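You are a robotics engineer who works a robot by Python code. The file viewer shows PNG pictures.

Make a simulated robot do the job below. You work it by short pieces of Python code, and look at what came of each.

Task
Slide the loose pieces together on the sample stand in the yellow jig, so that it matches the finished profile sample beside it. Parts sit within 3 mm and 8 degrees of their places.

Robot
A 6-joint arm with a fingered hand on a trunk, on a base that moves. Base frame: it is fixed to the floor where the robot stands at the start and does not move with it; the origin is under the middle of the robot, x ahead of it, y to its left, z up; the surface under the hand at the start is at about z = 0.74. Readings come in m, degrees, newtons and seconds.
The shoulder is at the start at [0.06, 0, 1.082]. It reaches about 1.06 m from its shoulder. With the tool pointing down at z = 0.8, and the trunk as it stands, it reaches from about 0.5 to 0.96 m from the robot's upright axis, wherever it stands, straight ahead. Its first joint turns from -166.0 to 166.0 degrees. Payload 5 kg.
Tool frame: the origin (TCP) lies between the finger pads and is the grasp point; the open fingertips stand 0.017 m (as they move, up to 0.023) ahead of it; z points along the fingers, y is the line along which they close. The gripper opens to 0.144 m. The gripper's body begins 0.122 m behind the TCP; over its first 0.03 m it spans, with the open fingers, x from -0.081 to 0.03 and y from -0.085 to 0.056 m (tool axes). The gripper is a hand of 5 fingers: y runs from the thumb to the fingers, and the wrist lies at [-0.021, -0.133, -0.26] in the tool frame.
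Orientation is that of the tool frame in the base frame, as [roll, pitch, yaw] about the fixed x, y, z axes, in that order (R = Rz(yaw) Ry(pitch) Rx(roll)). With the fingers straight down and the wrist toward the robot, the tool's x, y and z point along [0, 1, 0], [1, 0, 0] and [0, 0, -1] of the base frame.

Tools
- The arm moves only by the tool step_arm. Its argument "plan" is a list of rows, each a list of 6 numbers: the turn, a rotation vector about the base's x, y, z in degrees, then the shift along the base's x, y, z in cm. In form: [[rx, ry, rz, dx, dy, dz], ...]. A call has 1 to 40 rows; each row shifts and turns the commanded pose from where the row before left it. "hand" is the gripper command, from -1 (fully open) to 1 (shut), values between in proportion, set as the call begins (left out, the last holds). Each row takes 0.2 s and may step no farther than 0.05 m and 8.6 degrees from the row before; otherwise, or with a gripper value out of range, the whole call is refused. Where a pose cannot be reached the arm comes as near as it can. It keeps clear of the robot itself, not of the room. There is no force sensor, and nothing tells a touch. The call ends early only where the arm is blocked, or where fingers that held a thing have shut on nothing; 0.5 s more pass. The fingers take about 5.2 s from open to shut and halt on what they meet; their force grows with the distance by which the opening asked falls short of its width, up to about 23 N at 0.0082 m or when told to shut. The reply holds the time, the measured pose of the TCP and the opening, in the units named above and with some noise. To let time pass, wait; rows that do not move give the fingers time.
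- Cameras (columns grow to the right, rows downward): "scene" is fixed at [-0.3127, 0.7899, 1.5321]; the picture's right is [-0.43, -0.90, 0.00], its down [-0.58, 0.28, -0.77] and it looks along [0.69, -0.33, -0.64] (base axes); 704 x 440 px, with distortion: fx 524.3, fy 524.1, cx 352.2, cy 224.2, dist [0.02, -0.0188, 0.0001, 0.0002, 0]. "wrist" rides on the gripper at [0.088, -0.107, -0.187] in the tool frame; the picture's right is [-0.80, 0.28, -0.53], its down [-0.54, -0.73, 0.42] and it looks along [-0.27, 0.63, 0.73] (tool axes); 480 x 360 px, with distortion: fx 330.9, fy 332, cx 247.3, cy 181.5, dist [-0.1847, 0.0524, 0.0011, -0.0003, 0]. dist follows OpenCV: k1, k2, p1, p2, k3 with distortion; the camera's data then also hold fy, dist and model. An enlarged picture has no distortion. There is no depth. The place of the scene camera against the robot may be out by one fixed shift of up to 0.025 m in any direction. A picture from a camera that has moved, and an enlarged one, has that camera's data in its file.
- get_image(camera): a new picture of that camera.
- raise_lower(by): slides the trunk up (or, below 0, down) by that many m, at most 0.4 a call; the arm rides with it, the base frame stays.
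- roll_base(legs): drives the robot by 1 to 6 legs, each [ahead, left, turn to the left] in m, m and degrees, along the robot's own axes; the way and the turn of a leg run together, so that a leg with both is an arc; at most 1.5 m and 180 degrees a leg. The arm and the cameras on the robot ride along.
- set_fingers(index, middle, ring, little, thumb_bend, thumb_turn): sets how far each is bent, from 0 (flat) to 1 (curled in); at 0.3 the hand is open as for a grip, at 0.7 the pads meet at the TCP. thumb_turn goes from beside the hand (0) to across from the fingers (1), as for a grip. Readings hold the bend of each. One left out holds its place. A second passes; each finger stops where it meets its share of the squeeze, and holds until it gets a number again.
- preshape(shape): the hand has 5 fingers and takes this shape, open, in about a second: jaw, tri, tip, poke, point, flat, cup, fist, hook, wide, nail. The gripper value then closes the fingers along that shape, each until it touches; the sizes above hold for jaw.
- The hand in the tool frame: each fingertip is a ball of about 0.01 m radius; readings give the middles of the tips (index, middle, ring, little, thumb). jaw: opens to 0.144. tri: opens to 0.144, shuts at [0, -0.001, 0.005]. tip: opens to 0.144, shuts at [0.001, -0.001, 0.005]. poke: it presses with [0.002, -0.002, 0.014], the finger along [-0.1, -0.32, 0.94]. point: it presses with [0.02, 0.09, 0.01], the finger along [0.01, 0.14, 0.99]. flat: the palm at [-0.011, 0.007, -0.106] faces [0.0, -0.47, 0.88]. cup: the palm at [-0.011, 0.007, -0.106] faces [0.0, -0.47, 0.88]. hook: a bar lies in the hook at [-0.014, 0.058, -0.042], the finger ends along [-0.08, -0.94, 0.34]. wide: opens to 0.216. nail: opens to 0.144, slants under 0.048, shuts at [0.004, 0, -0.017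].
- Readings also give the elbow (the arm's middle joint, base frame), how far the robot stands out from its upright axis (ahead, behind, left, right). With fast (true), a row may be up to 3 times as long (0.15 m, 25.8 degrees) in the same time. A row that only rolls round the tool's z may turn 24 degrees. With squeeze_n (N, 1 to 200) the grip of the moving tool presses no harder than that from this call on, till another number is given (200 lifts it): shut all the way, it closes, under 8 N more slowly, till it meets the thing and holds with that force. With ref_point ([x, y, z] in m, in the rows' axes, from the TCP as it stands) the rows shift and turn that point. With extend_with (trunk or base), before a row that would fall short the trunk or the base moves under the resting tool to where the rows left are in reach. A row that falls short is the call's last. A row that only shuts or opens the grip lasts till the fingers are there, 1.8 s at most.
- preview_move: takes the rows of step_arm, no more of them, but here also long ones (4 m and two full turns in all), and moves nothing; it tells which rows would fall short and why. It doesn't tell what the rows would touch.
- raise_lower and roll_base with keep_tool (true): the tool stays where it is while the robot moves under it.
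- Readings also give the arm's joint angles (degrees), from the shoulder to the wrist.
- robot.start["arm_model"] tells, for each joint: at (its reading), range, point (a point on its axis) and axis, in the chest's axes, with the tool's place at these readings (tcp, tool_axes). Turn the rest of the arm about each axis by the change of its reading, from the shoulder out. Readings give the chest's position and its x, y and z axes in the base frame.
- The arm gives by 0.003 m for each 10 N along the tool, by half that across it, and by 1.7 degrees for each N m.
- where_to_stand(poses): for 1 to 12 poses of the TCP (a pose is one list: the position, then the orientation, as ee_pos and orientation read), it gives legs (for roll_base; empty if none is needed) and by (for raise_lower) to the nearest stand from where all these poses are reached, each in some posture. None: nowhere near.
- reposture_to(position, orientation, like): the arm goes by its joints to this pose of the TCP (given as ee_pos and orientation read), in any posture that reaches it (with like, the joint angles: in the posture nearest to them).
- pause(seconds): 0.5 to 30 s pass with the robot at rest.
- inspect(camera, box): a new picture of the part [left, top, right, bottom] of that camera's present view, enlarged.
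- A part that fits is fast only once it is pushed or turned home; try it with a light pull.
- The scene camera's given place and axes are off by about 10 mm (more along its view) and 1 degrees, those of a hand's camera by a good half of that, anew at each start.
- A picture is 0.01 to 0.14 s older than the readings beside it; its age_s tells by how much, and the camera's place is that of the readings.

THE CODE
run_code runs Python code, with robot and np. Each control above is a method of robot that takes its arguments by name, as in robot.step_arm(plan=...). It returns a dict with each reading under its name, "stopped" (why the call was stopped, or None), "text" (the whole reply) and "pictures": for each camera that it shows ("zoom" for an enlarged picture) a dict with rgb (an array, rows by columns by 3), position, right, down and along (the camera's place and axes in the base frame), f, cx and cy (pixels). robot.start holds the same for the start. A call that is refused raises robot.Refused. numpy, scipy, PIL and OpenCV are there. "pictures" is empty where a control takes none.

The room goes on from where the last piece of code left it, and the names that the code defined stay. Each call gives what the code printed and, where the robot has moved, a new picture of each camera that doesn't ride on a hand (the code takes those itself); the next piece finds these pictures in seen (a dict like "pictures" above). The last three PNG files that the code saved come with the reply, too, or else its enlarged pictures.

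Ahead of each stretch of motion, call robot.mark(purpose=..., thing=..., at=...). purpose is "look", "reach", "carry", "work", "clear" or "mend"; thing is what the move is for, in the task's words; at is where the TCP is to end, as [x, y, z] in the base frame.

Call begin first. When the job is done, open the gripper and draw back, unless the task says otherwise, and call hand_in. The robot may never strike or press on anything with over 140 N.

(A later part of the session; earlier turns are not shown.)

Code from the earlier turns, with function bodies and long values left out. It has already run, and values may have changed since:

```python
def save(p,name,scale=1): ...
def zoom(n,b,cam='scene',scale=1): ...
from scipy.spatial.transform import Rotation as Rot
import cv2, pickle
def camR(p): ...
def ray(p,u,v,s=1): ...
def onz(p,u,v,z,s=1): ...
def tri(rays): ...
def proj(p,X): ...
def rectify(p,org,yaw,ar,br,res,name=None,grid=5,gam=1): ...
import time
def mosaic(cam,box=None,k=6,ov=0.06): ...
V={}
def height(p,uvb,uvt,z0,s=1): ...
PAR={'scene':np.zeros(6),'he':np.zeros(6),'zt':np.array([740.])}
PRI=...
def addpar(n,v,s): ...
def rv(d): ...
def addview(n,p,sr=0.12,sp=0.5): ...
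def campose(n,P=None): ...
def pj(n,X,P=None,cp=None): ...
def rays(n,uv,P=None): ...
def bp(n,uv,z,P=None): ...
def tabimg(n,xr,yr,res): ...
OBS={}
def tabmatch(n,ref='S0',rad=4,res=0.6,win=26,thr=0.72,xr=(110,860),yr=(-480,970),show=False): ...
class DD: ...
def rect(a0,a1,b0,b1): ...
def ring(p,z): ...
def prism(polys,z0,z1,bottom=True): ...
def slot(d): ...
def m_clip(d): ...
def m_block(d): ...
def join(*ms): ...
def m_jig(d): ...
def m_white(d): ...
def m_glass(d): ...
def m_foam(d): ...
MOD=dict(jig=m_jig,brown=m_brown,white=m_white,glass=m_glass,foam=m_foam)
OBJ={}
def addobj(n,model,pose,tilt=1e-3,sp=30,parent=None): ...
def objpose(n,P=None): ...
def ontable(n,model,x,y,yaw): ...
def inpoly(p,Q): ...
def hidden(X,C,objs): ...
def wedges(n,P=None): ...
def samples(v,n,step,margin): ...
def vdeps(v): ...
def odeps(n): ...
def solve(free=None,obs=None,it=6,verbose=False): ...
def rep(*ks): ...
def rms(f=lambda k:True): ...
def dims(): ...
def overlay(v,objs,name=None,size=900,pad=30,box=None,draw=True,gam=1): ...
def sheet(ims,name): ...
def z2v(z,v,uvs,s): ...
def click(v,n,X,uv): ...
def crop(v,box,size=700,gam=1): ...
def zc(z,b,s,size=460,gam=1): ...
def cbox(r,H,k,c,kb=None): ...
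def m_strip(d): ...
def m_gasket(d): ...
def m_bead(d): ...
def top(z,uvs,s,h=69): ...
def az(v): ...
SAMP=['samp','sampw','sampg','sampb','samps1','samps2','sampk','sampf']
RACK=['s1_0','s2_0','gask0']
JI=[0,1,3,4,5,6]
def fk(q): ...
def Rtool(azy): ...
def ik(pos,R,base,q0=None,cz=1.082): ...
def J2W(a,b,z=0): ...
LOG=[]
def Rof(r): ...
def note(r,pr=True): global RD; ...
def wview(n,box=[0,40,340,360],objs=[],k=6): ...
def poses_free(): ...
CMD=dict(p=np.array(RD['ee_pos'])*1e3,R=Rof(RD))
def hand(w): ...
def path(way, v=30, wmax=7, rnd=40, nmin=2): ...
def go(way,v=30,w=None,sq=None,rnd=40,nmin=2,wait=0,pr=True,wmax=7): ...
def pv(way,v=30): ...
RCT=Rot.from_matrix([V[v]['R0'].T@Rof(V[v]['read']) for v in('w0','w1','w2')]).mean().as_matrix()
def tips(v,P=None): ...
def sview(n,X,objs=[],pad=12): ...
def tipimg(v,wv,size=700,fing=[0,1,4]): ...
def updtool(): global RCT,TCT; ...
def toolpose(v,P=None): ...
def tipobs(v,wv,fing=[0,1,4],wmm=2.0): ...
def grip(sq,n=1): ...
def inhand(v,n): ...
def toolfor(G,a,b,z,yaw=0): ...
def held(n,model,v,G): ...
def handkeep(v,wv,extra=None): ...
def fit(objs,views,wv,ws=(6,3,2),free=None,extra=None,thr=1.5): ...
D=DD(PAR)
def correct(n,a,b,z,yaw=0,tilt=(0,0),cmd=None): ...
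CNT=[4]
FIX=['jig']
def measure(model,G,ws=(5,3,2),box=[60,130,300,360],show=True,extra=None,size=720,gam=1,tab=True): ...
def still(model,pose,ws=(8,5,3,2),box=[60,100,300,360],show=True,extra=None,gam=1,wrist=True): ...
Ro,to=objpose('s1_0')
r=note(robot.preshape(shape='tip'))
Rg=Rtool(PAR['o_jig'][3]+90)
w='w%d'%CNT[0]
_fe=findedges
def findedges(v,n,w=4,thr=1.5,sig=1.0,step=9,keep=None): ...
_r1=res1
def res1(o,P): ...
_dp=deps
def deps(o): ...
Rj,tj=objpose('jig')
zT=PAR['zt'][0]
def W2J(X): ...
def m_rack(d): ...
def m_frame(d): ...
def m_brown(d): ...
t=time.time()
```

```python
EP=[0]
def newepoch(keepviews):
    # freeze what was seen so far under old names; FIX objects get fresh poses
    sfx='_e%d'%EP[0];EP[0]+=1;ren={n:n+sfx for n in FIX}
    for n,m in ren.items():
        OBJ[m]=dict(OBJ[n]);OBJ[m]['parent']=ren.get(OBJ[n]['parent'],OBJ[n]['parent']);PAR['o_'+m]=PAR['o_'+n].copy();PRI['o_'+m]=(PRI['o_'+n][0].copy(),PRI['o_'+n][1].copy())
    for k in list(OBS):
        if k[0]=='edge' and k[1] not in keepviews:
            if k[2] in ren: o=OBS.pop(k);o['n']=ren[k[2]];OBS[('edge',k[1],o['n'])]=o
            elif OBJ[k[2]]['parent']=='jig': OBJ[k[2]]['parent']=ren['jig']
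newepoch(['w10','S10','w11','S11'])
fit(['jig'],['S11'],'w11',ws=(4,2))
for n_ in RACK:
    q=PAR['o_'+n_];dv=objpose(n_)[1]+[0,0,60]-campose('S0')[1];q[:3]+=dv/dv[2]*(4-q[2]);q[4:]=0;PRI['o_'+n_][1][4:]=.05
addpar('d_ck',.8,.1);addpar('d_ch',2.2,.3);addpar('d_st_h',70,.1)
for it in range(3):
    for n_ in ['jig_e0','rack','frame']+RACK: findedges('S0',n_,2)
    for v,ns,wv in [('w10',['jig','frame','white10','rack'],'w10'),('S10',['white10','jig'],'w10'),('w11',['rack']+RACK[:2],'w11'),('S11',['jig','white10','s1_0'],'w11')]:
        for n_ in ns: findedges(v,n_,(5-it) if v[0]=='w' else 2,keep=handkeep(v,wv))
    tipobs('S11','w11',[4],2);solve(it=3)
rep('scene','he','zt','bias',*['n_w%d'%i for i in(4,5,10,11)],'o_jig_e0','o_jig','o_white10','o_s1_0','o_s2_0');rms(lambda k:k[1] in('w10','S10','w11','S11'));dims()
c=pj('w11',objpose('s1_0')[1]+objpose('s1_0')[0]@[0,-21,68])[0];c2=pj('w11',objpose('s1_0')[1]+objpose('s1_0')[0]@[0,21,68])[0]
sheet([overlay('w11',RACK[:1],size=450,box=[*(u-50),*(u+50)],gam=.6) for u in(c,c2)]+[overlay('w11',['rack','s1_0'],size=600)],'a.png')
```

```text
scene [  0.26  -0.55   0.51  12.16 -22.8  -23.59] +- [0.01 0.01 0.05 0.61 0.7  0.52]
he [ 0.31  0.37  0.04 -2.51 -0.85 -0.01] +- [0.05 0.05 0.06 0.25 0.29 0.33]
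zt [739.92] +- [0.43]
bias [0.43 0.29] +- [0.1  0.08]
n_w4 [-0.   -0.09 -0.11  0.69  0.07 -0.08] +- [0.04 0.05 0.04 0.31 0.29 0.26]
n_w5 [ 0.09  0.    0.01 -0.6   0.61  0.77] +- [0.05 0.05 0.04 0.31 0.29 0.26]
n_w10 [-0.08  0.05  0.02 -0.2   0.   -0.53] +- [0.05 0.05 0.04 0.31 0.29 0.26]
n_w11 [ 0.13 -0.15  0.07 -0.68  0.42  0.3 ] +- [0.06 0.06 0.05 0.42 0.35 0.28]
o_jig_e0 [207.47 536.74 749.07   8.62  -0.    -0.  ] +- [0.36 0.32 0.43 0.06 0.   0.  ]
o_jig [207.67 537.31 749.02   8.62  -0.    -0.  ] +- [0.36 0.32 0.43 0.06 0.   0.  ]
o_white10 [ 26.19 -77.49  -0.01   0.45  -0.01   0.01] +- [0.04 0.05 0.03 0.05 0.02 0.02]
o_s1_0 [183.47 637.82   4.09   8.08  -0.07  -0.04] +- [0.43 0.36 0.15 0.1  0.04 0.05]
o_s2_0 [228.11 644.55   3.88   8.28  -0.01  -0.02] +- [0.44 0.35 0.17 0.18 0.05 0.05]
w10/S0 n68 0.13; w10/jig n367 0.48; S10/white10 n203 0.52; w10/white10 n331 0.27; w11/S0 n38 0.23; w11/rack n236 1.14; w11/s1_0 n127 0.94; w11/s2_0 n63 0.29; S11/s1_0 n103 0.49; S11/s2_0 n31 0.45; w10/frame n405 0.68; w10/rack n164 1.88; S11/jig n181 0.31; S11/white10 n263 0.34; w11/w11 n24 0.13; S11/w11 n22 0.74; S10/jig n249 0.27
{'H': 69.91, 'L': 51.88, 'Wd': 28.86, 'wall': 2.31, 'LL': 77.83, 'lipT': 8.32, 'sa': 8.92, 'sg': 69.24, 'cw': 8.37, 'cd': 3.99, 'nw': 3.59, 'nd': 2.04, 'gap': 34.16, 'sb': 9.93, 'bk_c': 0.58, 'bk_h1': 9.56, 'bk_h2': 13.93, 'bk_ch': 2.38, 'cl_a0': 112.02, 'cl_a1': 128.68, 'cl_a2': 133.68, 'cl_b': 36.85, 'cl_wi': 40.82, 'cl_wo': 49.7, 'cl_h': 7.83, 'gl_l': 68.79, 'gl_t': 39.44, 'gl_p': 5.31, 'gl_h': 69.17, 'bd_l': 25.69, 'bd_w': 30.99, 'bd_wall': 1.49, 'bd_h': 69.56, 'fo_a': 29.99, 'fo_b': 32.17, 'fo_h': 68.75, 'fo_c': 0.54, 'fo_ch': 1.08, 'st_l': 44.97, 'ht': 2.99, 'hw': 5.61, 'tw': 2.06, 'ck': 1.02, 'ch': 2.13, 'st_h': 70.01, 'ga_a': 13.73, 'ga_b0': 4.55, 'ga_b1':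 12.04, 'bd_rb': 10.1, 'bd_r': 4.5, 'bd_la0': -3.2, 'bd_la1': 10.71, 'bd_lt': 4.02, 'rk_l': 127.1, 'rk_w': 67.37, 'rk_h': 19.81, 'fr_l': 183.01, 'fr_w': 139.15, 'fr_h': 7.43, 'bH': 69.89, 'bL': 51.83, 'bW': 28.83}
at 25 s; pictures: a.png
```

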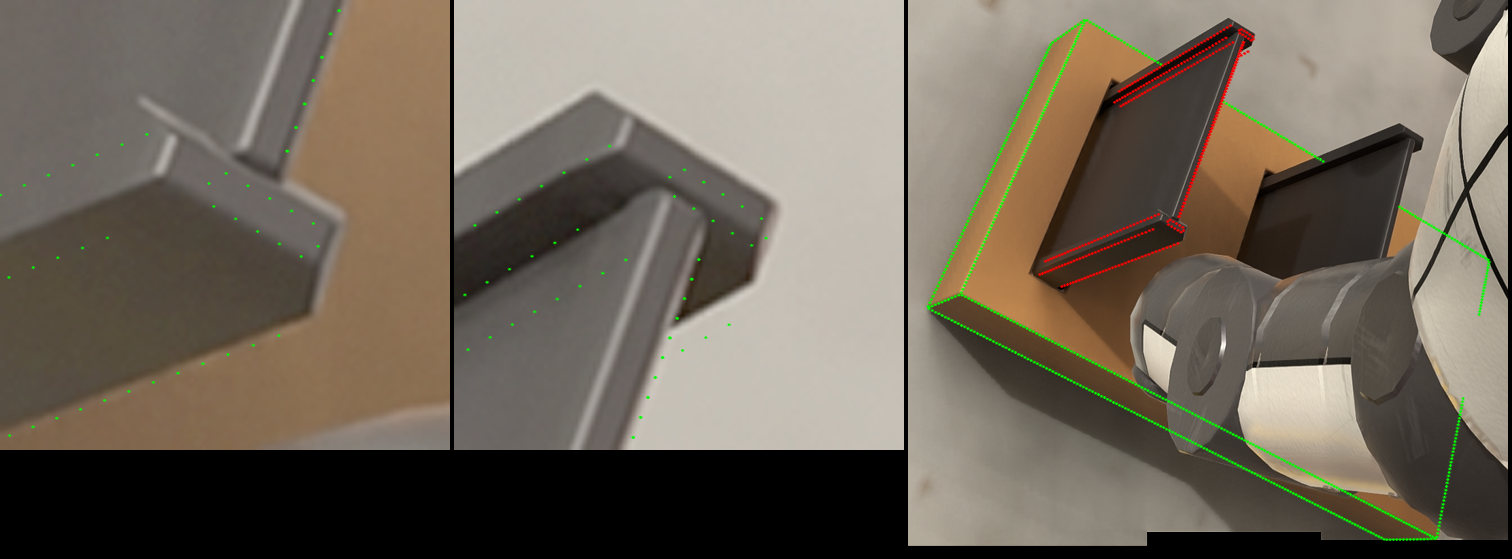

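```python
for k in list(OBS):
    if k[0]=='edge' and (k[2] in('rack','frame') or (k[2] in RACK and k[1]=='w11')): OBS.pop(k)
for k,(v,s) in dict(ck=(.72,.01),ch=(1.8,.02),hw=(6.9,.03),ht=(2.85,.02),tw=(2.1,.02)).items(): addpar('d_'+k,v,s)
o1=(c-50).astype(int);o2=(c2-50).astype(int)
uv=np.r_[(np.array([(140,100),(342,215),(313,312)])+.5)/4.5-.5+o1,(np.array([(596-454,91),(777-454,203),(753-454,283)])+.5)/4.5-.5+o2]
click('w11','s1_0',lambda d:[(-d.hw/2,-d.st_l/2+d.ht,d.st_h-d.ch),(d.hw/2,-d.st_l/2+d.ht,d.st_h-d.ch),(d.hw/2,-d.st_l/2,d.st_h-d.ch),(-d.hw/2,d.st_l/2,d.st_h-d.ch),(d.hw/2,d.st_l/2,d.st_h-d.ch),(d.hw/2,d.st_l/2-d.ht,d.st_h-d.ch)],uv)
OBS[('pt','w11','s1_0')]['sig']=0.7
tabmatch('w11',rad=4,win=18,thr=.7,xr=(40,500),yr=(450,950))
solve(it=5);rep('n_w11','o_s1_0');rms(lambda k:k[1]=='w11')
for it in range(2):
    for n_ in RACK: findedges('S0',n_,2)
    findedges('w11','s1_0',2.5,keep=handkeep('w11','w11'));findedges('S11','s1_0',2,keep=handkeep('S11','w11'));findedges('w11','s2_0',5-2*it,keep=handkeep('w11','w11'))
    solve(it=3)
rep('n_w11','o_s1_0','o_s2_0','o_white10');rms(lambda k:k[1] in('w11','S11'));dims()
sheet([overlay('w11',RACK[:1],size=450,box=[*(u-50),*(u+50)],gam=.6) for u in(c,c2)]+[overlay('S11',['s1_0'],size=600,gam=.6)],'a.png')
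print(inhand('w11','s1_0'))
```

```text
w11 matches 47 of 47 mean shift [-0.0155 -0.1896] ncc 0.8854428643875933
n_w11 [-0.05  0.06  0.01 -0.47  0.49  0.37] +- [0.07 0.08 0.05 0.43 0.35 0.3 ]
o_s1_0 [182.67 638.15   4.64   8.74   0.     0.  ] +- [0.44 0.37 0.2  0.11 0.05 0.05]
w11/S0 n94 0.13; w11/w11 n24 0.14; w11/s1_0 n12 0.55
n_w11 [-0.02  0.02  0.   -0.51  0.47  0.29] +- [0.06 0.06 0.05 0.42 0.35 0.28]
o_s1_0 [182.69 638.16   4.55   8.73  -0.     0.  ] +- [0.43 0.36 0.15 0.08 0.04 0.04]
o_s2_0 [228.97 644.5    2.38   8.49  -0.01  -0.  ] +- [0.44 0.36 0.17 0.18 0.05 0.05]
o_white10 [ 26.21 -77.49  -0.01   0.46  -0.01   0.02] +- [0.04 0.05 0.03 0.05 0.02 0.02]
w11/S0 n94 0.14; S11/s1_0 n105 0.27; S11/s2_0 n31 0.17; S11/jig n181 0.31; S11/white10 n263 0.35; w11/w11 n24 0.14; S11/w11 n22 0.65; w11/s1_0 n12 0.53; w11/s1_0 n157 0.55; w11/s2_0 n66 2.20
{'H': 69.92, 'L': 51.88, 'Wd': 28.87, 'wall': 2.31, 'LL': 77.84, 'lipT': 8.33, 'sa': 8.93, 'sg': 69.2, 'cw': 8.36, 'cd': 3.98, 'nw': 3.59, 'nd': 2.05, 'gap': 34.15, 'sb': 9.93, 'bk_c': 0.57, 'bk_h1': 9.57, 'bk_h2': 13.95, 'bk_ch': 2.38, 'cl_a0': 112.02, 'cl_a1': 128.7, 'cl_a2': 133.7, 'cl_b': 36.84, 'cl_wi': 40.82, 'cl_wo': 49.7, 'cl_h': 7.81, 'gl_l': 68.78, 'gl_t': 39.43, 'gl_p': 5.31, 'gl_h': 69.16, 'bd_l': 25.68, 'bd_w': 31.01, 'bd_wall': 1.52, 'bd_h': 69.52, 'fo_a': 29.99, 'fo_b': 32.16, 'fo_h': 68.77, 'fo_c': 0.54, 'fo_ch': 1.1, 'st_l': 45.1, 'ht': 2.85, 'hw': 6.88, 'tw': 2.03, 'ck': 0.76, 'ch': 1.81, 'st_h': 70.02, 'ga_a': 13.69, 'ga_b0': 4.62, 'ga_b1': 12.09, 'bd_rb': 10.03, 'bd_r': 4.55, 'bd_la0': -3.17, 'bd_la1': 10.76, 'bd_lt': 3.94, 'rk_l': 127.1, 'rk_w': 67.37, 'rk_h': 19.81, 'fr_l': 183.01, 'fr_w': 139.15, 'fr_h': 7.43, 'bH': 69.92, 'bL': 51.83, 'bW': 28.83}
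(array([[-1.    , -0.0026,  0.0021],
       [-0.0026,  1.    ,  0.0001],
       [-0.0021,  0.0001, -1.    ]]), array([ 0.0068,  1.6609, 99.7092]))
at 25 s; pictures: a.png
```

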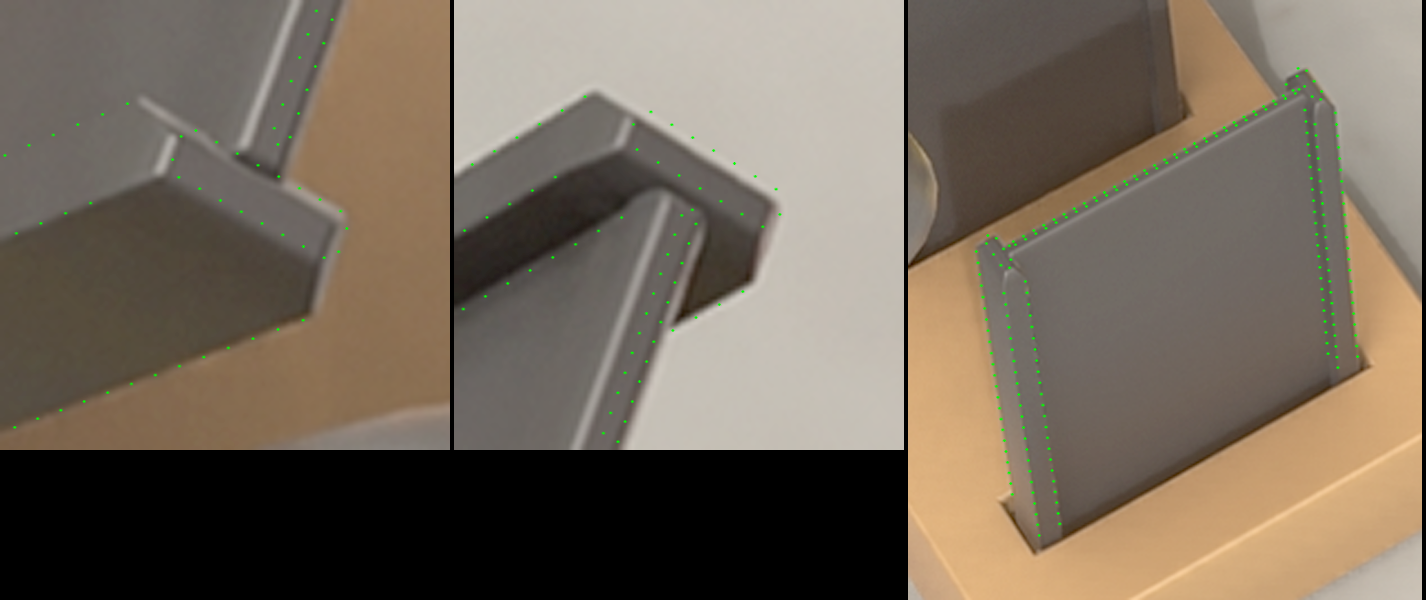

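```python
addpar('d_wk',.45,.03);addpar('d_ch',1.55,.03)
def m_strip(d):
    l=d.st_l/2;h=d.hw/2;a=(d.st_h,d.ck,d.ch)
    return join(cbox([-h,h,l-d.ht,l],*a),cbox([-h,h,-l,-l+d.ht],*a),cbox([-d.tw/2,d.tw/2,-l+d.ht,l-d.ht],d.st_h,d.wk,d.ch,kb=0))
def m_gasket(d):
    h=d.hw/2;a=(d.st_h,d.ck,d.ch)
    return join(cbox([-h,h,-d.ht/2,d.ht/2],*a),cbox([-d.tw/2,d.tw/2,-d.ga_b0,-d.ht/2],d.st_h,d.wk,d.ch,kb=0),cbox([-d.ga_a/2,d.ga_a/2,-d.ga_b1,-d.ga_b0],*a))
MOD.update(strip=m_strip,gasket=m_gasket)
OBS.pop(('edge','w11','s2_0'))
def grasp_cmd(v,n,Gw):
    # command that brings the tool to where the part has pose Gw in the tool frame
    Ro,to=objpose(n);Rn=Ro@Gw[0].T;tn=to-Rn@Gw[1];Rt,tt=toolpose(v);dR=Rn@Rt.T;c=V[v]['cmd']
    return tn+(c['p']-tt),dR@c['R']
GB=np.diag([-1.,1,-1])
Gs=(GB,np.array([0.2,-1.1,65.5]))
pg,Rg=grasp_cmd('w11','s1_0',Gs);print(pg)
go([(pg,Rg)],v=11)
def look(objs,box=[90,110,340,360],**kw):
    CNT[0]+=1;w='w%d'%CNT[0];prev=[k for k in PAR if k[:3]=='n_w'][-1]
    wview(w,box=box,objs=objs);V[w]['cmd']=dict(CMD);PAR['n_'+w]=PAR[prev].copy();p=CMD['p']
    tabmatch(w,**{**dict(rad=5,win=20,thr=.7,xr=(max(40,p[0]-300),min(860,p[0]+400)),yr=(p[1]-300,min(980,p[1]+350))),**kw});solve(['n_'+w]);return w
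w=look(RACK+['rack']);fit(['s1_0'],[w],w,free=['n_'+w],ws=(3,2));rep('n_'+w);print(inhand(w,'s1_0'),RD['fingertips'])
sheet([overlay(w,['s1_0'],size=700,pad=170),tipimg(w,w,fing=[0,4])],'a.png')
```

```text
[182.256  639.5708 810.7909]
t 26.6 pos [183.2 638.5 811.2] ori [180.0, -0.2, -171.2] w 0.0592 q [-54.4, 45.9, 0.0, 82.9, 40.3, 38.9, -93.2] cz 1.0809 stop None
  rows 6 read-cmd [ 0.94 -1.07  0.41] [-0.04  0.31  0.19]
w12 matches 25 of 26 mean shift [ 0.6093 -0.4302] ncc 0.8621575164794922
n_w12 [-0.07  0.02  0.05  0.07  0.1   0.33] +- [0.03 0.04 0.04 0.05 0.08 0.14]
(array([[-1.    , -0.004 ,  0.0034],
       [-0.004 ,  1.    , -0.0014],
       [-0.0034, -0.0014, -1.    ]]), array([ 0.0797, -1.4879, 66.4698])) [[0.0001, 0.0397, 0.0061], [-0.0117, -0.0059, -0.066], [-0.0355, -0.0095, -0.0782], [-0.0516, -0.0121, -0.0879], [0.0004, -0.0419, 0.0033]]
at 27 s; pictures: scene, a.png
```

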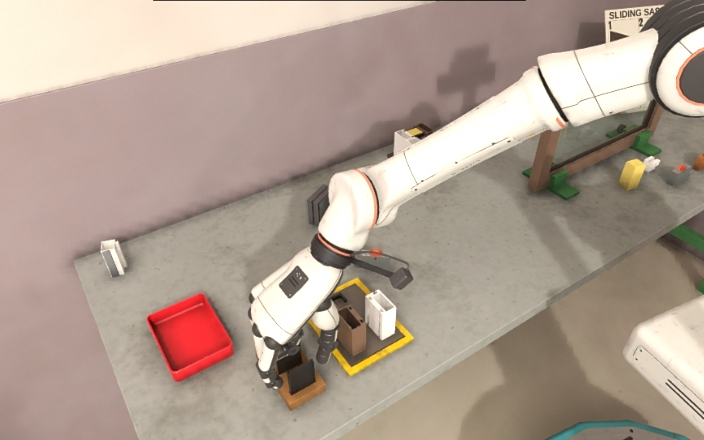

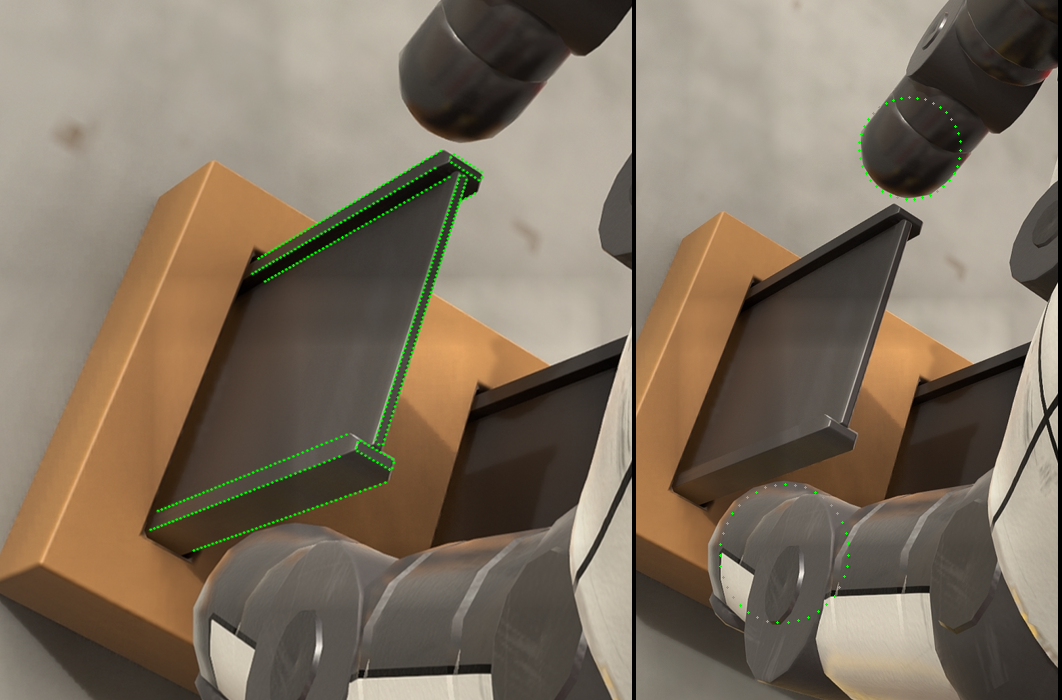

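```python
G=inhand(w,'s1_0')
grip(6)
def afterclose(model,G,others,ws=(12,8,4,2)):
    w=look(others);n=model+w[1:];held(n,model,w,G);s='S'+w[1:]
    sview(s,np.r_[wedges(n).reshape(-1,3),tips(w)[[0,4]]],objs=others+[n],pad=8)
    fit([n],[w,s],w,ws=ws);G2=inhand(w,n);rep('o_'+n);rms(lambda k:k[1] in(w,s))
    print('moved in hand',np.round(G2[1]-G[1],2),np.round(Rot.from_matrix(G2[0]@G[0].T).as_rotvec(degrees=True),2))
    sheet([overlay(w,[n],size=700,pad=130,gam=.7),overlay(s,[n],size=700,pad=70,gam=.7)],'a.png');return w,n,G2
w,n,G=afterclose('strip',G,['rack','s2_0'],ws=(4,3,2))
```

```text
t 28.1 pos [183.4 638.2 811.2] ori [180.0, -0.2, -171.2] w 0.0404 q [-54.4, 45.9, 0.0, 83.0, 40.4, 38.8, -93.3] cz 1.0809 stop None
[[0.0005, 0.03, 0.0051], [-0.0121, -0.0058, -0.0758], [-0.0356, -0.0101, -0.0854], [-0.0523, -0.0108, -0.0945], [-0.0002, -0.0318, 0.0041]] [ 1.14 -1.37  0.41]
w13 matches 25 of 29 mean shift [-0.0253 -0.2549] ncc 0.8631301832199096
o_strip13 [ -9.65 103.79  -4.59  -0.35   0.26   0.21] +- [0.08 0.1  0.11 0.07 0.14 0.1 ]
w13/S0 n50 0.24; w13/strip13 n172 0.43; S13/strip13 n83 0.37
moved in hand [0.2  0.85 0.06] [-0.14  0.27  0.26]
at 28 s; pictures: scene, a.png
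```

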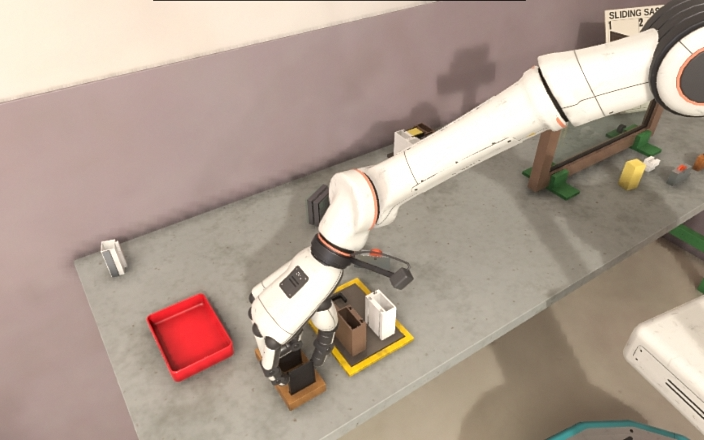

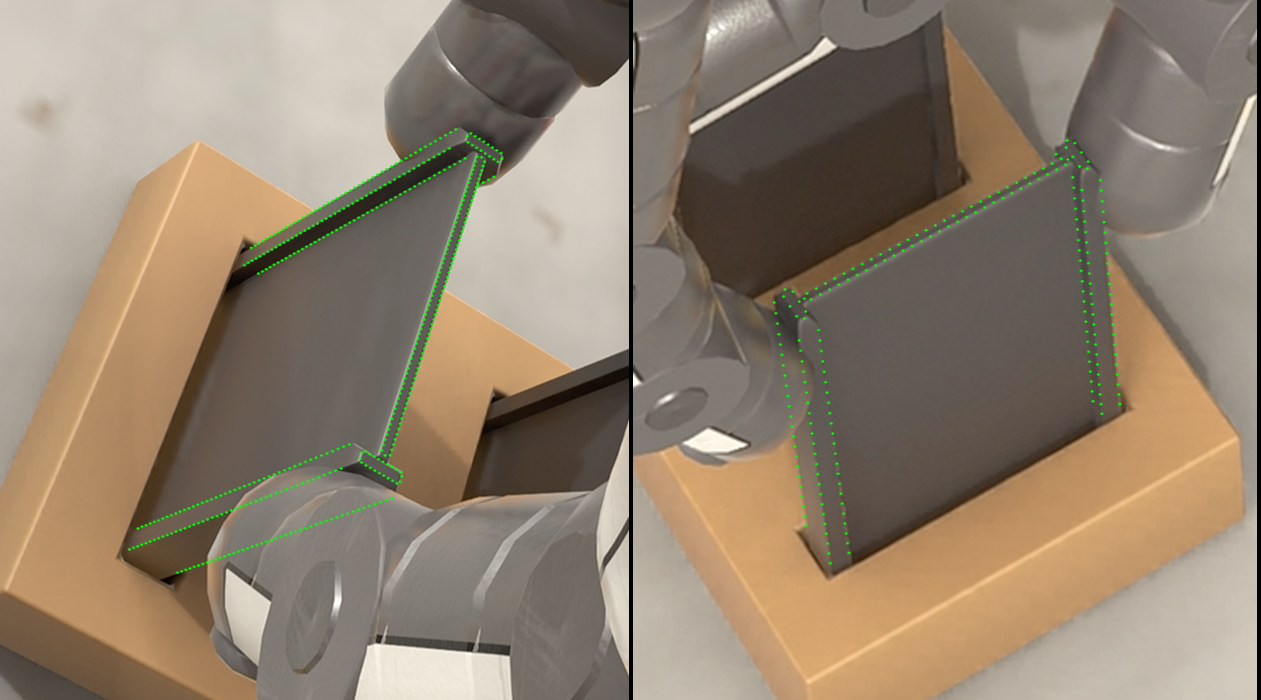

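```python
def slots(far):
    d=DD(PAR);R,t=objpose('white10');s=1 if far else -1
    A=np.array([d.bL-d.sa if far else d.sa,-d.bW+d.nd+d.cd/2]);B=W2J(R@[s*(d.L/2-d.sa),d.Wd/2-d.nd-d.cd/2,d.H]+t)[:2]
    return (*((A+B)/2),az(A-B)-90,np.linalg.norm(A-B))
sa,sb,sy,sl=slots(True);print(sa,sb,sy,sl,D.st_l-D.ht)
pt,Rt=toolfor(G,sa,sb-1.5,77,sy)
robot.mark(purpose='carry',thing='first black strip',at=list(toolfor(G,sa,sb,22,sy)[0]/1e3))
p0=CMD['p'].copy()
go([(p0+[0,0,94],CMD['R']),(np.r_[pt[:2],p0[2]+94],Rt),(pt,Rt)],v=20,rnd=45)
n,G=measure('strip',G,ws=(10,6,3,2),gam=.7)
```

```text
43.027110978745 -45.86996080956006 0.3477092519881495 42.15597000347028 42.255239767579155
t 31.5 pos [257.6 496.8 892.7] ori [-179.6, 0.0, -170.7] w 0.0404 q [-40.0, 31.4, 0.0, 94.4, 33.8, 51.6, -105.1] cz 1.0809 stop None
  rows 15 read-cmd [ 0.33 -0.98  0.14] [-0.19  0.04 -0.18]
w14 matches 31 of 31 mean shift [-0.614  -0.4075] ncc 0.8776615973441831
n_w14 [-0.03  0.03  0.03 -0.28  0.08 -0.21] +- [0.01 0.02 0.01 0.03 0.02 0.05]
o_strip14 [ 43.88 -48.71  77.36   0.35  -0.38   0.22] +- [0.04 0.05 0.07 0.06 0.07 0.04]
w14/S0 n62 0.17; w14/jig n521 0.53; w14/white10 n407 0.48; w14/strip14 n239 0.60; S14/strip14 n107 0.65
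moved in hand [-0.13 -0.35  0.07] [ 0.24  0.14 -0.13]  tool-cmd (jig axes) [ 0.82 -0.83  0.43] [-0.14  0.08 -0.12]
at 32 s; pictures: scene, a.png
```

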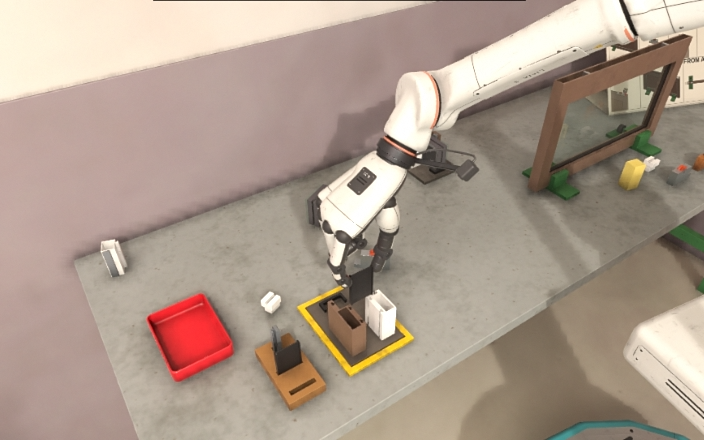

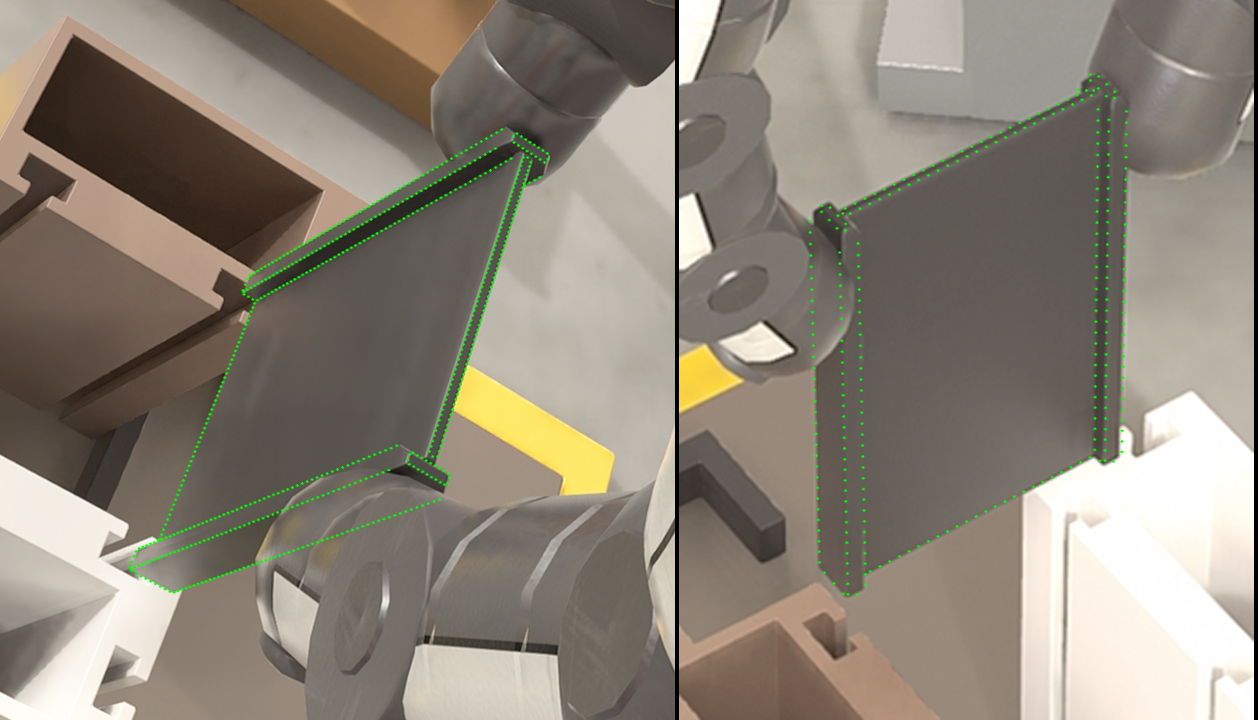

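```python
for it in range(2):
    for v in('w14','S14'):
        for n_ in('jig','white10','strip14'): findedges(v,n_,2.8 if v[0]=='w' else 2,keep=handkeep(v,'w14'))
    solve(it=3)
rep('n_w14','o_strip14','o_white10','bias');rms(lambda k:k[1] in('w14','S14'));print(slots(True));dims()
BASE=(-0.2,0.0,-0.1)
def qof(r): return np.array([r['joint angles'][i] for i in JI])
def jac(q):
    R,t,_=fk(q);J=[]
    for i in range(6):
        d=np.zeros(6);d[i]=.01;R2,t2,_=fk(q+d);J.append(np.r_[(t2-t)*1e3,Rot.from_matrix(R2@R.T).as_rotvec(degrees=True)]/.01)
    return np.array(J).T
def errs(v):
    Rt,tt=toolpose(v);c=V[v]['cmd'];e=np.r_[tt-c['p'],Rot.from_matrix(Rt@c['R'].T).as_rotvec(degrees=True)]
    p=V[v];e2=np.r_[p['p0']+p['R0']@TCT-c['p'],Rot.from_matrix(p['R0']@RCT@c['R'].T).as_rotvec(degrees=True)]
    print(v,'vis',np.round(e,2),'cam',np.round(e2,2),'dq',np.round(np.linalg.solve(jac(qof(p['read'])),e),2))
for v in('w5','w10','w11','w12','w13','w14'): errs(v)
def ends(n,w,s,pts,size=360,gam=.7):
    R,t=objpose(n);ims=[]
    for v,h in((w,70),(s,30)):
        for p in pts:
            u=pj(v,R@p+t)[0];ims.append(overlay(v,FIX+[n],size=size,box=[*(u-h),*(u+h)],gam=gam))
    sheet(ims,'b.png')
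ends('strip14','w14','S14',[(0,21,-3),(0,-21,-3)])
```

```text
n_w14 [-0.02  0.02  0.04 -0.22  0.14 -0.32] +- [0.04 0.04 0.04 0.21 0.21 0.2 ]
o_strip14 [ 43.91 -48.67  77.29   0.34  -0.3    0.16] +- [0.05 0.06 0.11 0.06 0.08 0.05]
o_white10 [ 26.17 -77.49  -0.01   0.48  -0.03   0.03] +- [0.03 0.05 0.03 0.03 0.01 0.02]
bias [0.46 0.24] +- [0.09 0.07]
w14/S0 n62 0.19; w14/jig n521 0.38; w14/white10 n407 0.49; w14/strip14 n240 0.42; S14/strip14 n110 0.56; S14/jig n244 0.24; S14/white10 n236 0.45
(np.float64(43.008675658260074), np.float64(-45.85140503557205), np.float64(0.3189922956907907), np.float64(42.12689153133432))
{'H': 69.93, 'L': 51.85, 'Wd': 28.85, 'wall': 2.32, 'LL': 77.83, 'lipT': 8.32, 'sa': 8.92, 'sg': 69.18, 'cw': 8.33, 'cd': 3.98, 'nw': 3.59, 'nd': 2.03, 'gap': 34.1, 'sb': 9.92, 'bk_c': 0.53, 'bk_h1': 10.36, 'bk_h2': 14.05, 'bk_ch': 2.41, 'cl_a0': 112.0, 'cl_a1': 128.68, 'cl_a2': 133.68, 'cl_b': 36.84, 'cl_wi': 40.82, 'cl_wo': 49.69, 'cl_h': 7.86, 'gl_l': 68.78, 'gl_t': 39.43, 'gl_p': 5.31, 'gl_h': 69.16, 'bd_l': 25.68, 'bd_w': 31.01, 'bd_wall': 1.52, 'bd_h': 69.51, 'fo_a': 29.98, 'fo_b': 32.16, 'fo_h': 68.76, 'fo_c': 0.54, 'fo_ch': 1.1, 'st_l': 45.08, 'ht': 2.83, 'hw': 6.86, 'tw': 2.13, 'ck': 0.73, 'ch': 1.54, 'st_h': 70.15, 'ga_a': 13.58, 'ga_b0': 4.63, 'ga_b1': 12.13, 'bd_rb': 10.01, 'bd_r': 4.54, 'bd_la0': -3.17, 'bd_la1': 10.77, 'bd_lt': 3.94, 'rk_l': 127.1, 'rk_w': 67.37, 'rk_h': 19.81, 'fr_l': 183.01, 'fr_w': 139.15, 'fr_h': 7.43, 'bH': 69.9, 'bL': 51.82, 'bW': 28.81, 'wk': 0.48}
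w5 vis [-0.3   1.85  1.65 -0.12  0.13 -0.13] cam [ 0.32  1.25  0.92 -0.19  0.13 -0.14] dq [-0.19 -0.02 -0.3  -0.48  0.07  0.86]
w10 vis [ 0.64  0.44  0.38  0.09  0.06 -0.04] cam [ 0.83  0.52  0.88  0.15  0.01 -0.1 ] dq [ 0.05  0.07 -0.13  0.04  0.12 -0.04]
w11 vis [ 0.53 -0.25 -0.84 -0.01  0.12  0.11] cam [ 0.98 -0.75 -1.04  0.    0.1   0.11] dq [ 0.11  0.17 -0.16  0.04  0.25 -0.26]
w12 vis [ 0.52  0.22 -0.1  -0.03  0.24  0.32] cam [ 0.43  0.11 -0.11 -0.06  0.28  0.29] dq [ 0.14  0.28 -0.47 -0.3   0.69 -0.23]
w13 vis [ 0.61 -0.47  0.23 -0.02  0.27  0.18] cam [ 0.58 -0.12 -0.11 -0.04  0.24  0.29] dq [ 0.18  0.15 -0.29 -0.2   0.61 -0.21]
w14 vis [ 1.   -0.64  0.32 -0.14  0.06 -0.11] cam [ 1.22 -0.78  0.64 -0.12  0.03 -0.15] dq [ 0.07  0.05 -0.18 -0.33  0.15  0.31]
at 32 s; pictures: b.png
```

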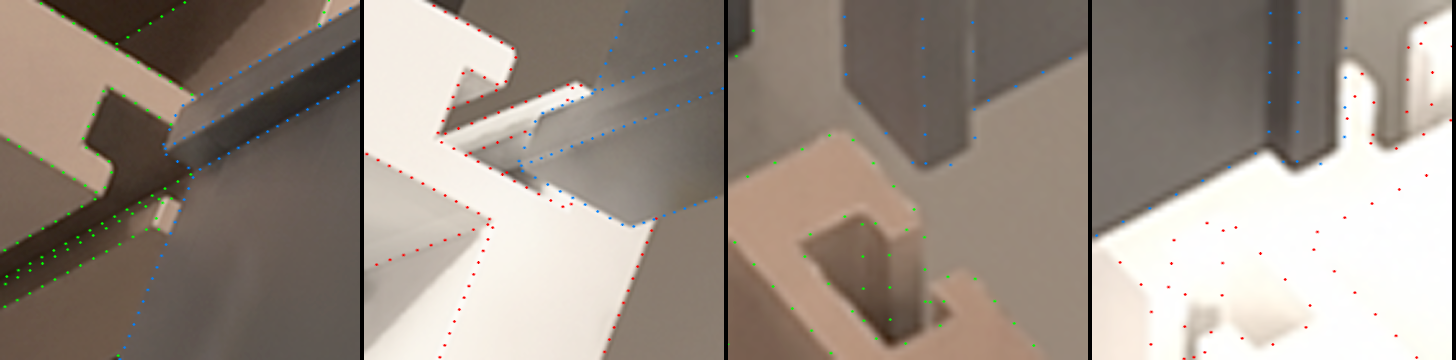

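```python
sa,sb,sy,sl=slots(True);G=inhand('w14','strip14')
go([correct(n,sa,sb-0.5,75.5,sy),correct(n,sa,sb-0.5,71.8,sy)],v=3,rnd=1.5)
n,G=measure('strip',G,ws=(3,2),show=False);i=CNT[0];errs('w%d'%i);ends(n,'w%d'%i,'S%d'%i,[(0,21,-1),(0,-21,-1)])
```

```text
t 32.7 pos [256.6 497.8 887.6] ori [-180.0, 0.2, -170.7] w 0.0416 q [-40.1, 31.5, 0.0, 95.1, 35.3, 50.6, -106.1] cz 1.0809 stop None
  rows 4 read-cmd [ 0.7  -1.76  0.53] [-0.09  0.02 -0.15]
w15 matches 29 of 30 mean shift [-1.5561  0.5378] ncc 0.8713452898222824
n_w15 [ 0.01  0.13 -0.06 -1.64  0.06  0.11] +- [0.01 0.02 0.01 0.03 0.02 0.05]
o_strip15 [ 43.05 -47.88  72.36   0.63  -0.82  -0.32] +- [0.04 0.05 0.07 0.1  0.08 0.04]
w15/S0 n58 0.18; w15/jig n516 0.37; w15/white10 n407 0.39; w15/strip15 n196 0.62; S15/strip15 n107 0.77
moved in hand [-0.65 -0.61 -0.33] [ 0.83 -0.24 -0.32]  tool-cmd (jig axes) [ 0.19 -1.73  0.55] [-0.12 -0.   -0.12]
w15 vis [ 0.44 -1.68  0.55 -0.12 -0.02 -0.12] cam [ 2.09 -1.74  0.44 -0.13 -0.15 -0.06] dq [ 0.1  -0.17  0.14 -0.19 -0.    0.17]
at 33 s; pictures: scene, b.png
```

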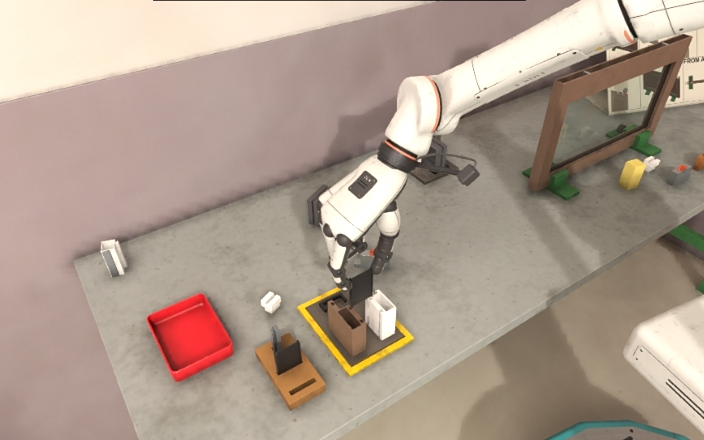

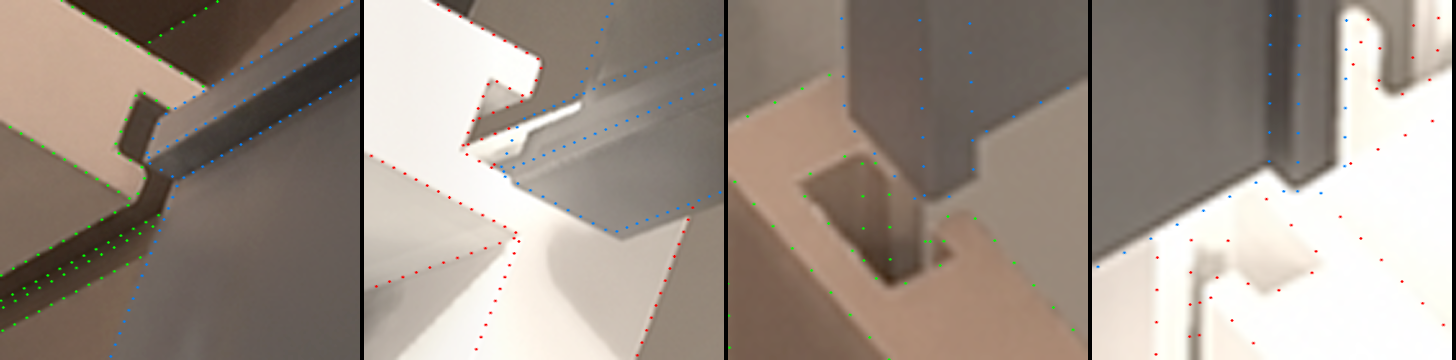

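```python
def refit(model,G,ws=(5,3,2),extra=None,i=None):
    i=i or CNT[0];w,s,n='w%d'%i,'S%d'%i,'%s%d'%(model,i)
    held(n,model,w,G);fit(FIX[:2],[w],w,free=['n_'+w],ws=(6,3));held(n,model,w,G)
    fit(FIX[:2],[w],w,free=['n_'+w],ws=(2,));held(n,model,w,G);print('if unmoved in hand',np.round(PAR['o_'+n],2))
    fit([n],[w,s],w,ws=ws,extra=extra)
    rep('o_'+n);rms(lambda k:k[1] in(w,s));G2=inhand(w,n)
    Rt,tt=toolpose(w);Rj=objpose('jig')[0];c=V[w]['cmd']
    print('moved in hand',np.round(G2[1]-G[1],2),np.round(Rot.from_matrix(G2[0]@G[0].T).as_rotvec(degrees=True),2),' tool-cmd (jig axes)',np.round((tt-c['p'])@Rj,2),np.round(Rot.from_matrix(Rt@c['R'].T).as_rotvec(degrees=True)@Rj,2))
    return n,G2
def measure(model,G,ws=(5,3,2),box=[100,130,300,360],show=True,extra=None,size=720,gam=1):
    CNT[0]+=1;i=CNT[0];w,s,n='w%d'%i,'S%d'%i,'%s%d'%(model,i)
    wview(w,box=box,objs=FIX);V[w]['cmd']=dict(CMD)
    tabmatch(w,rad=5,thr=.65,xr=(90,800),yr=(200,950));solve(['n_'+w]);held(n,model,w,G)
    sview(s,np.r_[wedges(n).reshape(-1,3),[J2W(0,0,70),J2W(78,0,70),J2W(0,-92,70),J2W(78,-92,70),J2W(0,-29,30)]],objs=FIX+[n],pad=6)
    n,G2=refit(model,G,ws,extra)
    for k in V:
        if k[1:].isdigit() and 11<int(k[1:])<i-4: V[k]['rgb']=V[k]['mask']=None
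    if show: sheet([overlay(w,[n],size=size,pad=130,gam=gam),overlay(s,[n],size=size,pad=60,gam=gam)],'a.png')
    return n,G2
n,G=refit('strip',inhand('w14','strip14'),ws=(3,2));errs('w15');ends(n,'w15','S15',[(0,21,-1),(0,-21,-1)])
```

```text
if unmoved in hand [ 42.14 -47.18  71.85   0.33  -0.01  -0.38]
o_strip15 [ 42.86 -47.41  71.83   0.09  -0.71  -0.7 ] +- [0.04 0.06 0.08 0.1  0.09 0.05]
w15/S0 n58 0.43; w15/jig n513 0.87; w15/white10 n409 0.88; w15/strip15 n190 0.75; S15/strip15 n90 0.56
moved in hand [-0.72 -0.24  0.03] [ 0.71 -0.31  0.24]  tool-cmd (jig axes) [-0.42 -1.61  0.37] [-0.14 -0.3  -0.1 ]
w15 vis [-0.17 -1.65  0.37 -0.09 -0.32 -0.1 ] cam [ 2.09 -1.74  0.44 -0.13 -0.15 -0.06] dq [-0.02 -0.38  0.49  0.03 -0.46  0.07]
at 33 s; pictures: b.png
```

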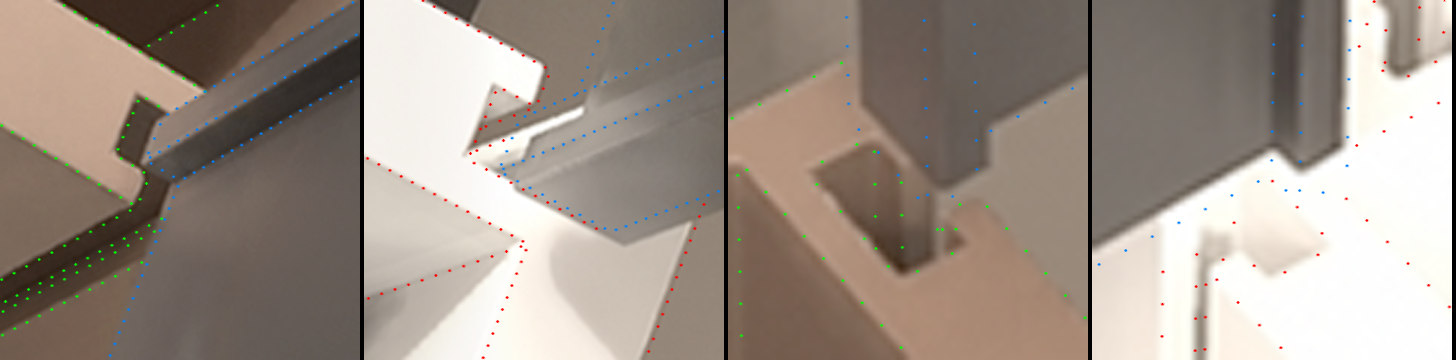

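```python
from scipy.ndimage import gaussian_filter1d, maximum_filter1d
def gsearch(key,objs,views,wv,sd,W=26,extra=None,seed=0):
    Gs_,Js,Ws=[],[],[]
    for v in views:
        for n in objs:
            I,uv,d,X=samples(v,n,9 if V[v]['cam']=='scene' else 14,4);ok=handkeep(v,wv,extra)(I,uv,X);I,uv,d=I[ok],uv[ok],d[ok]
            if len(I)==0: continue
            nr=np.c_[-d[:,1],d[:,0]];s=np.arange(-W,W+.01,0.5);al=np.linspace(-4,4,5)
            Gd=(uv[:,None,None]+nr[:,None,None]*s[None,:,None,None]+d[:,None,None]*al[None,None,:,None]).astype(np.float32).reshape(len(I),-1,2)
            pr=cv2.remap(V[v]['rgb'],Gd[...,0],Gd[...,1],cv2.INTER_LINEAR).astype(np.float32).reshape(len(I),len(s),5,3).mean(2)
            g=np.linalg.norm(gaussian_filter1d(pr,2,axis=1,order=1),axis=2)*2/1.73
            pk=(g>=maximum_filter1d(g,11,axis=1))*np.sqrt(g/(g+25))*(g>1.5)
            o=dict(type='edge',v=v,n=n,I=I,uv=uv,sig=1.);r0=res1(o,PAR);J=[]
            for j in range(6):
                PAR[key][j]+=1e-3;J.append(-(res1(o,PAR)-r0)/1e-3);PAR[key][j]-=1e-3
            Gs_.append(pk);Js.append(np.array(J).T);cnt=np.bincount(I)[I];Ws.append(1/np.sqrt(np.maximum(cnt,2)))
    g=np.concatenate(Gs_)*np.concatenate(Ws)[:,None];J=np.concatenate(Js);rng=np.random.default_rng(seed);ar=np.arange(len(g))[None];sd=np.array(sd,float)
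    GG={b:gaussian_filter1d(g,2*b,axis=1)*b*5 for b in(3,2,1.3,.9)}
    def sc(X,b): return GG[b][ar,np.clip(np.round((X@J.T+W)*2).astype(int),0,g.shape[1]-1)].sum(1)
    best=[]
    for tr in range(8):
        m=rng.normal(size=6)*sd*0.5*(tr>0);C=np.diag((sd*(0.3 if tr==0 else 1))**2)
        for b in([1.3]*5+[.9]*4 if tr==0 else [3]*5+[2]*5+[1.3]*4+[.9]*3):
            X=rng.multivariate_normal(m,C,700);S=sc(X,b);E=X[np.argsort(-S)[:45]];m=E.mean(0);C=np.cov(E.T)*1.2+np.diag((sd*.01)**2)
        best.append((sc(m[None],.9)[0],m))
    best.sort(key=lambda x:-x[0]);PAR[key]+=best[0][1]
    return [round(float(b[0]),1) for b in best],round(float(sc(np.zeros((1,6)),.9)[0]),1)
def refit(model,G,ws=(2,1.5),extra=None,i=None,sd=[1,1,.5,.7,1,1]):
    i=i or CNT[0];w,s,n='w%d'%i,'S%d'%i,'%s%d'%(model,i)
    held(n,model,w,G);gsearch('n_'+w,FIX[:2],[w],w,[.08,.08,.08,.6,.6,.6]);held(n,model,w,G)
    fit(FIX[:2],[w],w,free=['n_'+w],ws=(2,1.5));held(n,model,w,G);print('if unmoved in hand',np.round(PAR['o_'+n],2))
    print(gsearch('o_'+n,[n],[w,s],w,sd,extra=extra))
    fit([n],[w,s],w,ws=(2,1.5),extra=extra)
    rep('o_'+n);rms(lambda k:k[1] in(w,s));G2=inhand(w,n)
    Rt,tt=toolpose(w);Rj=objpose('jig')[0];c=V[w]['cmd']
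    print('moved in hand',np.round(G2[1]-G[1],2),np.round(Rot.from_matrix(G2[0]@G[0].T).as_rotvec(degrees=True),2),' tool-cmd (jig axes)',np.round((tt-c['p'])@Rj,2),np.round(Rot.from_matrix(Rt@c['R'].T).as_rotvec(degrees=True)@Rj,2))
    return n,G2
G14=inhand('w14','strip14')
n,G=refit('strip',G14)
n,G=measure('strip',G,show=False);ends(n,'w16','S16',[(0,21,-1),(0,-21,-1)]);errs('w15');errs('w16');print(LOG[-2]['fingertips'],LOG[-1]['fingertips'])
```

```text
if unmoved in hand [ 42.26 -47.23  71.96   0.33   0.    -0.23]
([33.3, 33.2, 33.2, 33.2, 33.2, 33.1, 27.9, 20.9], 7.7)
o_strip15 [ 43.12 -48.06  72.32   1.68  -0.85  -0.48] +- [0.03 0.04 0.07 0.05 0.07 0.03]
w15/S0 n58 0.28; w15/jig n513 0.51; w15/white10 n412 0.46; w15/strip15 n243 0.27; S15/strip15 n112 0.44
moved in hand [-0.85 -0.84 -0.35] [ 0.84 -0.26 -1.35]  tool-cmd (jig axes) [-0.12 -1.67  0.49] [-0.13 -0.15 -0.1 ]
w16 matches 17 of 19 mean shift [-2.0067  0.2613] ncc 0.8548128464642692
if unmoved in hand [ 43.27 -48.08  72.35   1.66  -0.84  -0.34]
([34.8, 34.8, 34.8, 34.8, 34.8, 34.7, 34.6, 34.6], 33.6)
o_strip16 [ 43.2  -48.16  72.46   1.54  -0.86  -0.33] +- [0.03 0.04 0.07 0.05 0.07 0.03]
w16/S0 n34 0.22; w16/jig n512 0.41; w16/white10 n415 0.46; w16/strip16 n245 0.35; S16/strip16 n117 0.61
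moved in hand [ 0.07 -0.08 -0.11] [0.02 0.02 0.11]  tool-cmd (jig axes) [ 0.18 -1.7   0.52] [-0.12 -0.01 -0.12]
w15 vis [ 0.13 -1.67  0.49 -0.11 -0.17 -0.1 ] cam [ 2.09 -1.74  0.44 -0.13 -0.15 -0.06] dq [ 0.04 -0.27  0.3  -0.1  -0.21  0.11]
w16 vis [ 0.44 -1.65  0.52 -0.12 -0.03 -0.12] cam [ 2.09 -1.74  0.44 -0.13 -0.15 -0.06] dq [ 0.09 -0.17  0.15 -0.19 -0.02  0.18]
[[0.0005, 0.03, 0.0051], [-0.0116, -0.0029, -0.0824], [-0.0365, -0.0068, -0.0926], [-0.0514, -0.0082, -0.1002], [-0.0005, -0.0318, 0.0039]] [[0.0005, 0.03, 0.0051], [-0.0116, -0.0029, -0.0824], [-0.0365, -0.0051, -0.0931], [-0.0514, -0.0082, -0.1002], [-0.0017, -0.0318, 0.0035]]
at 33 s; pictures: b.png
```

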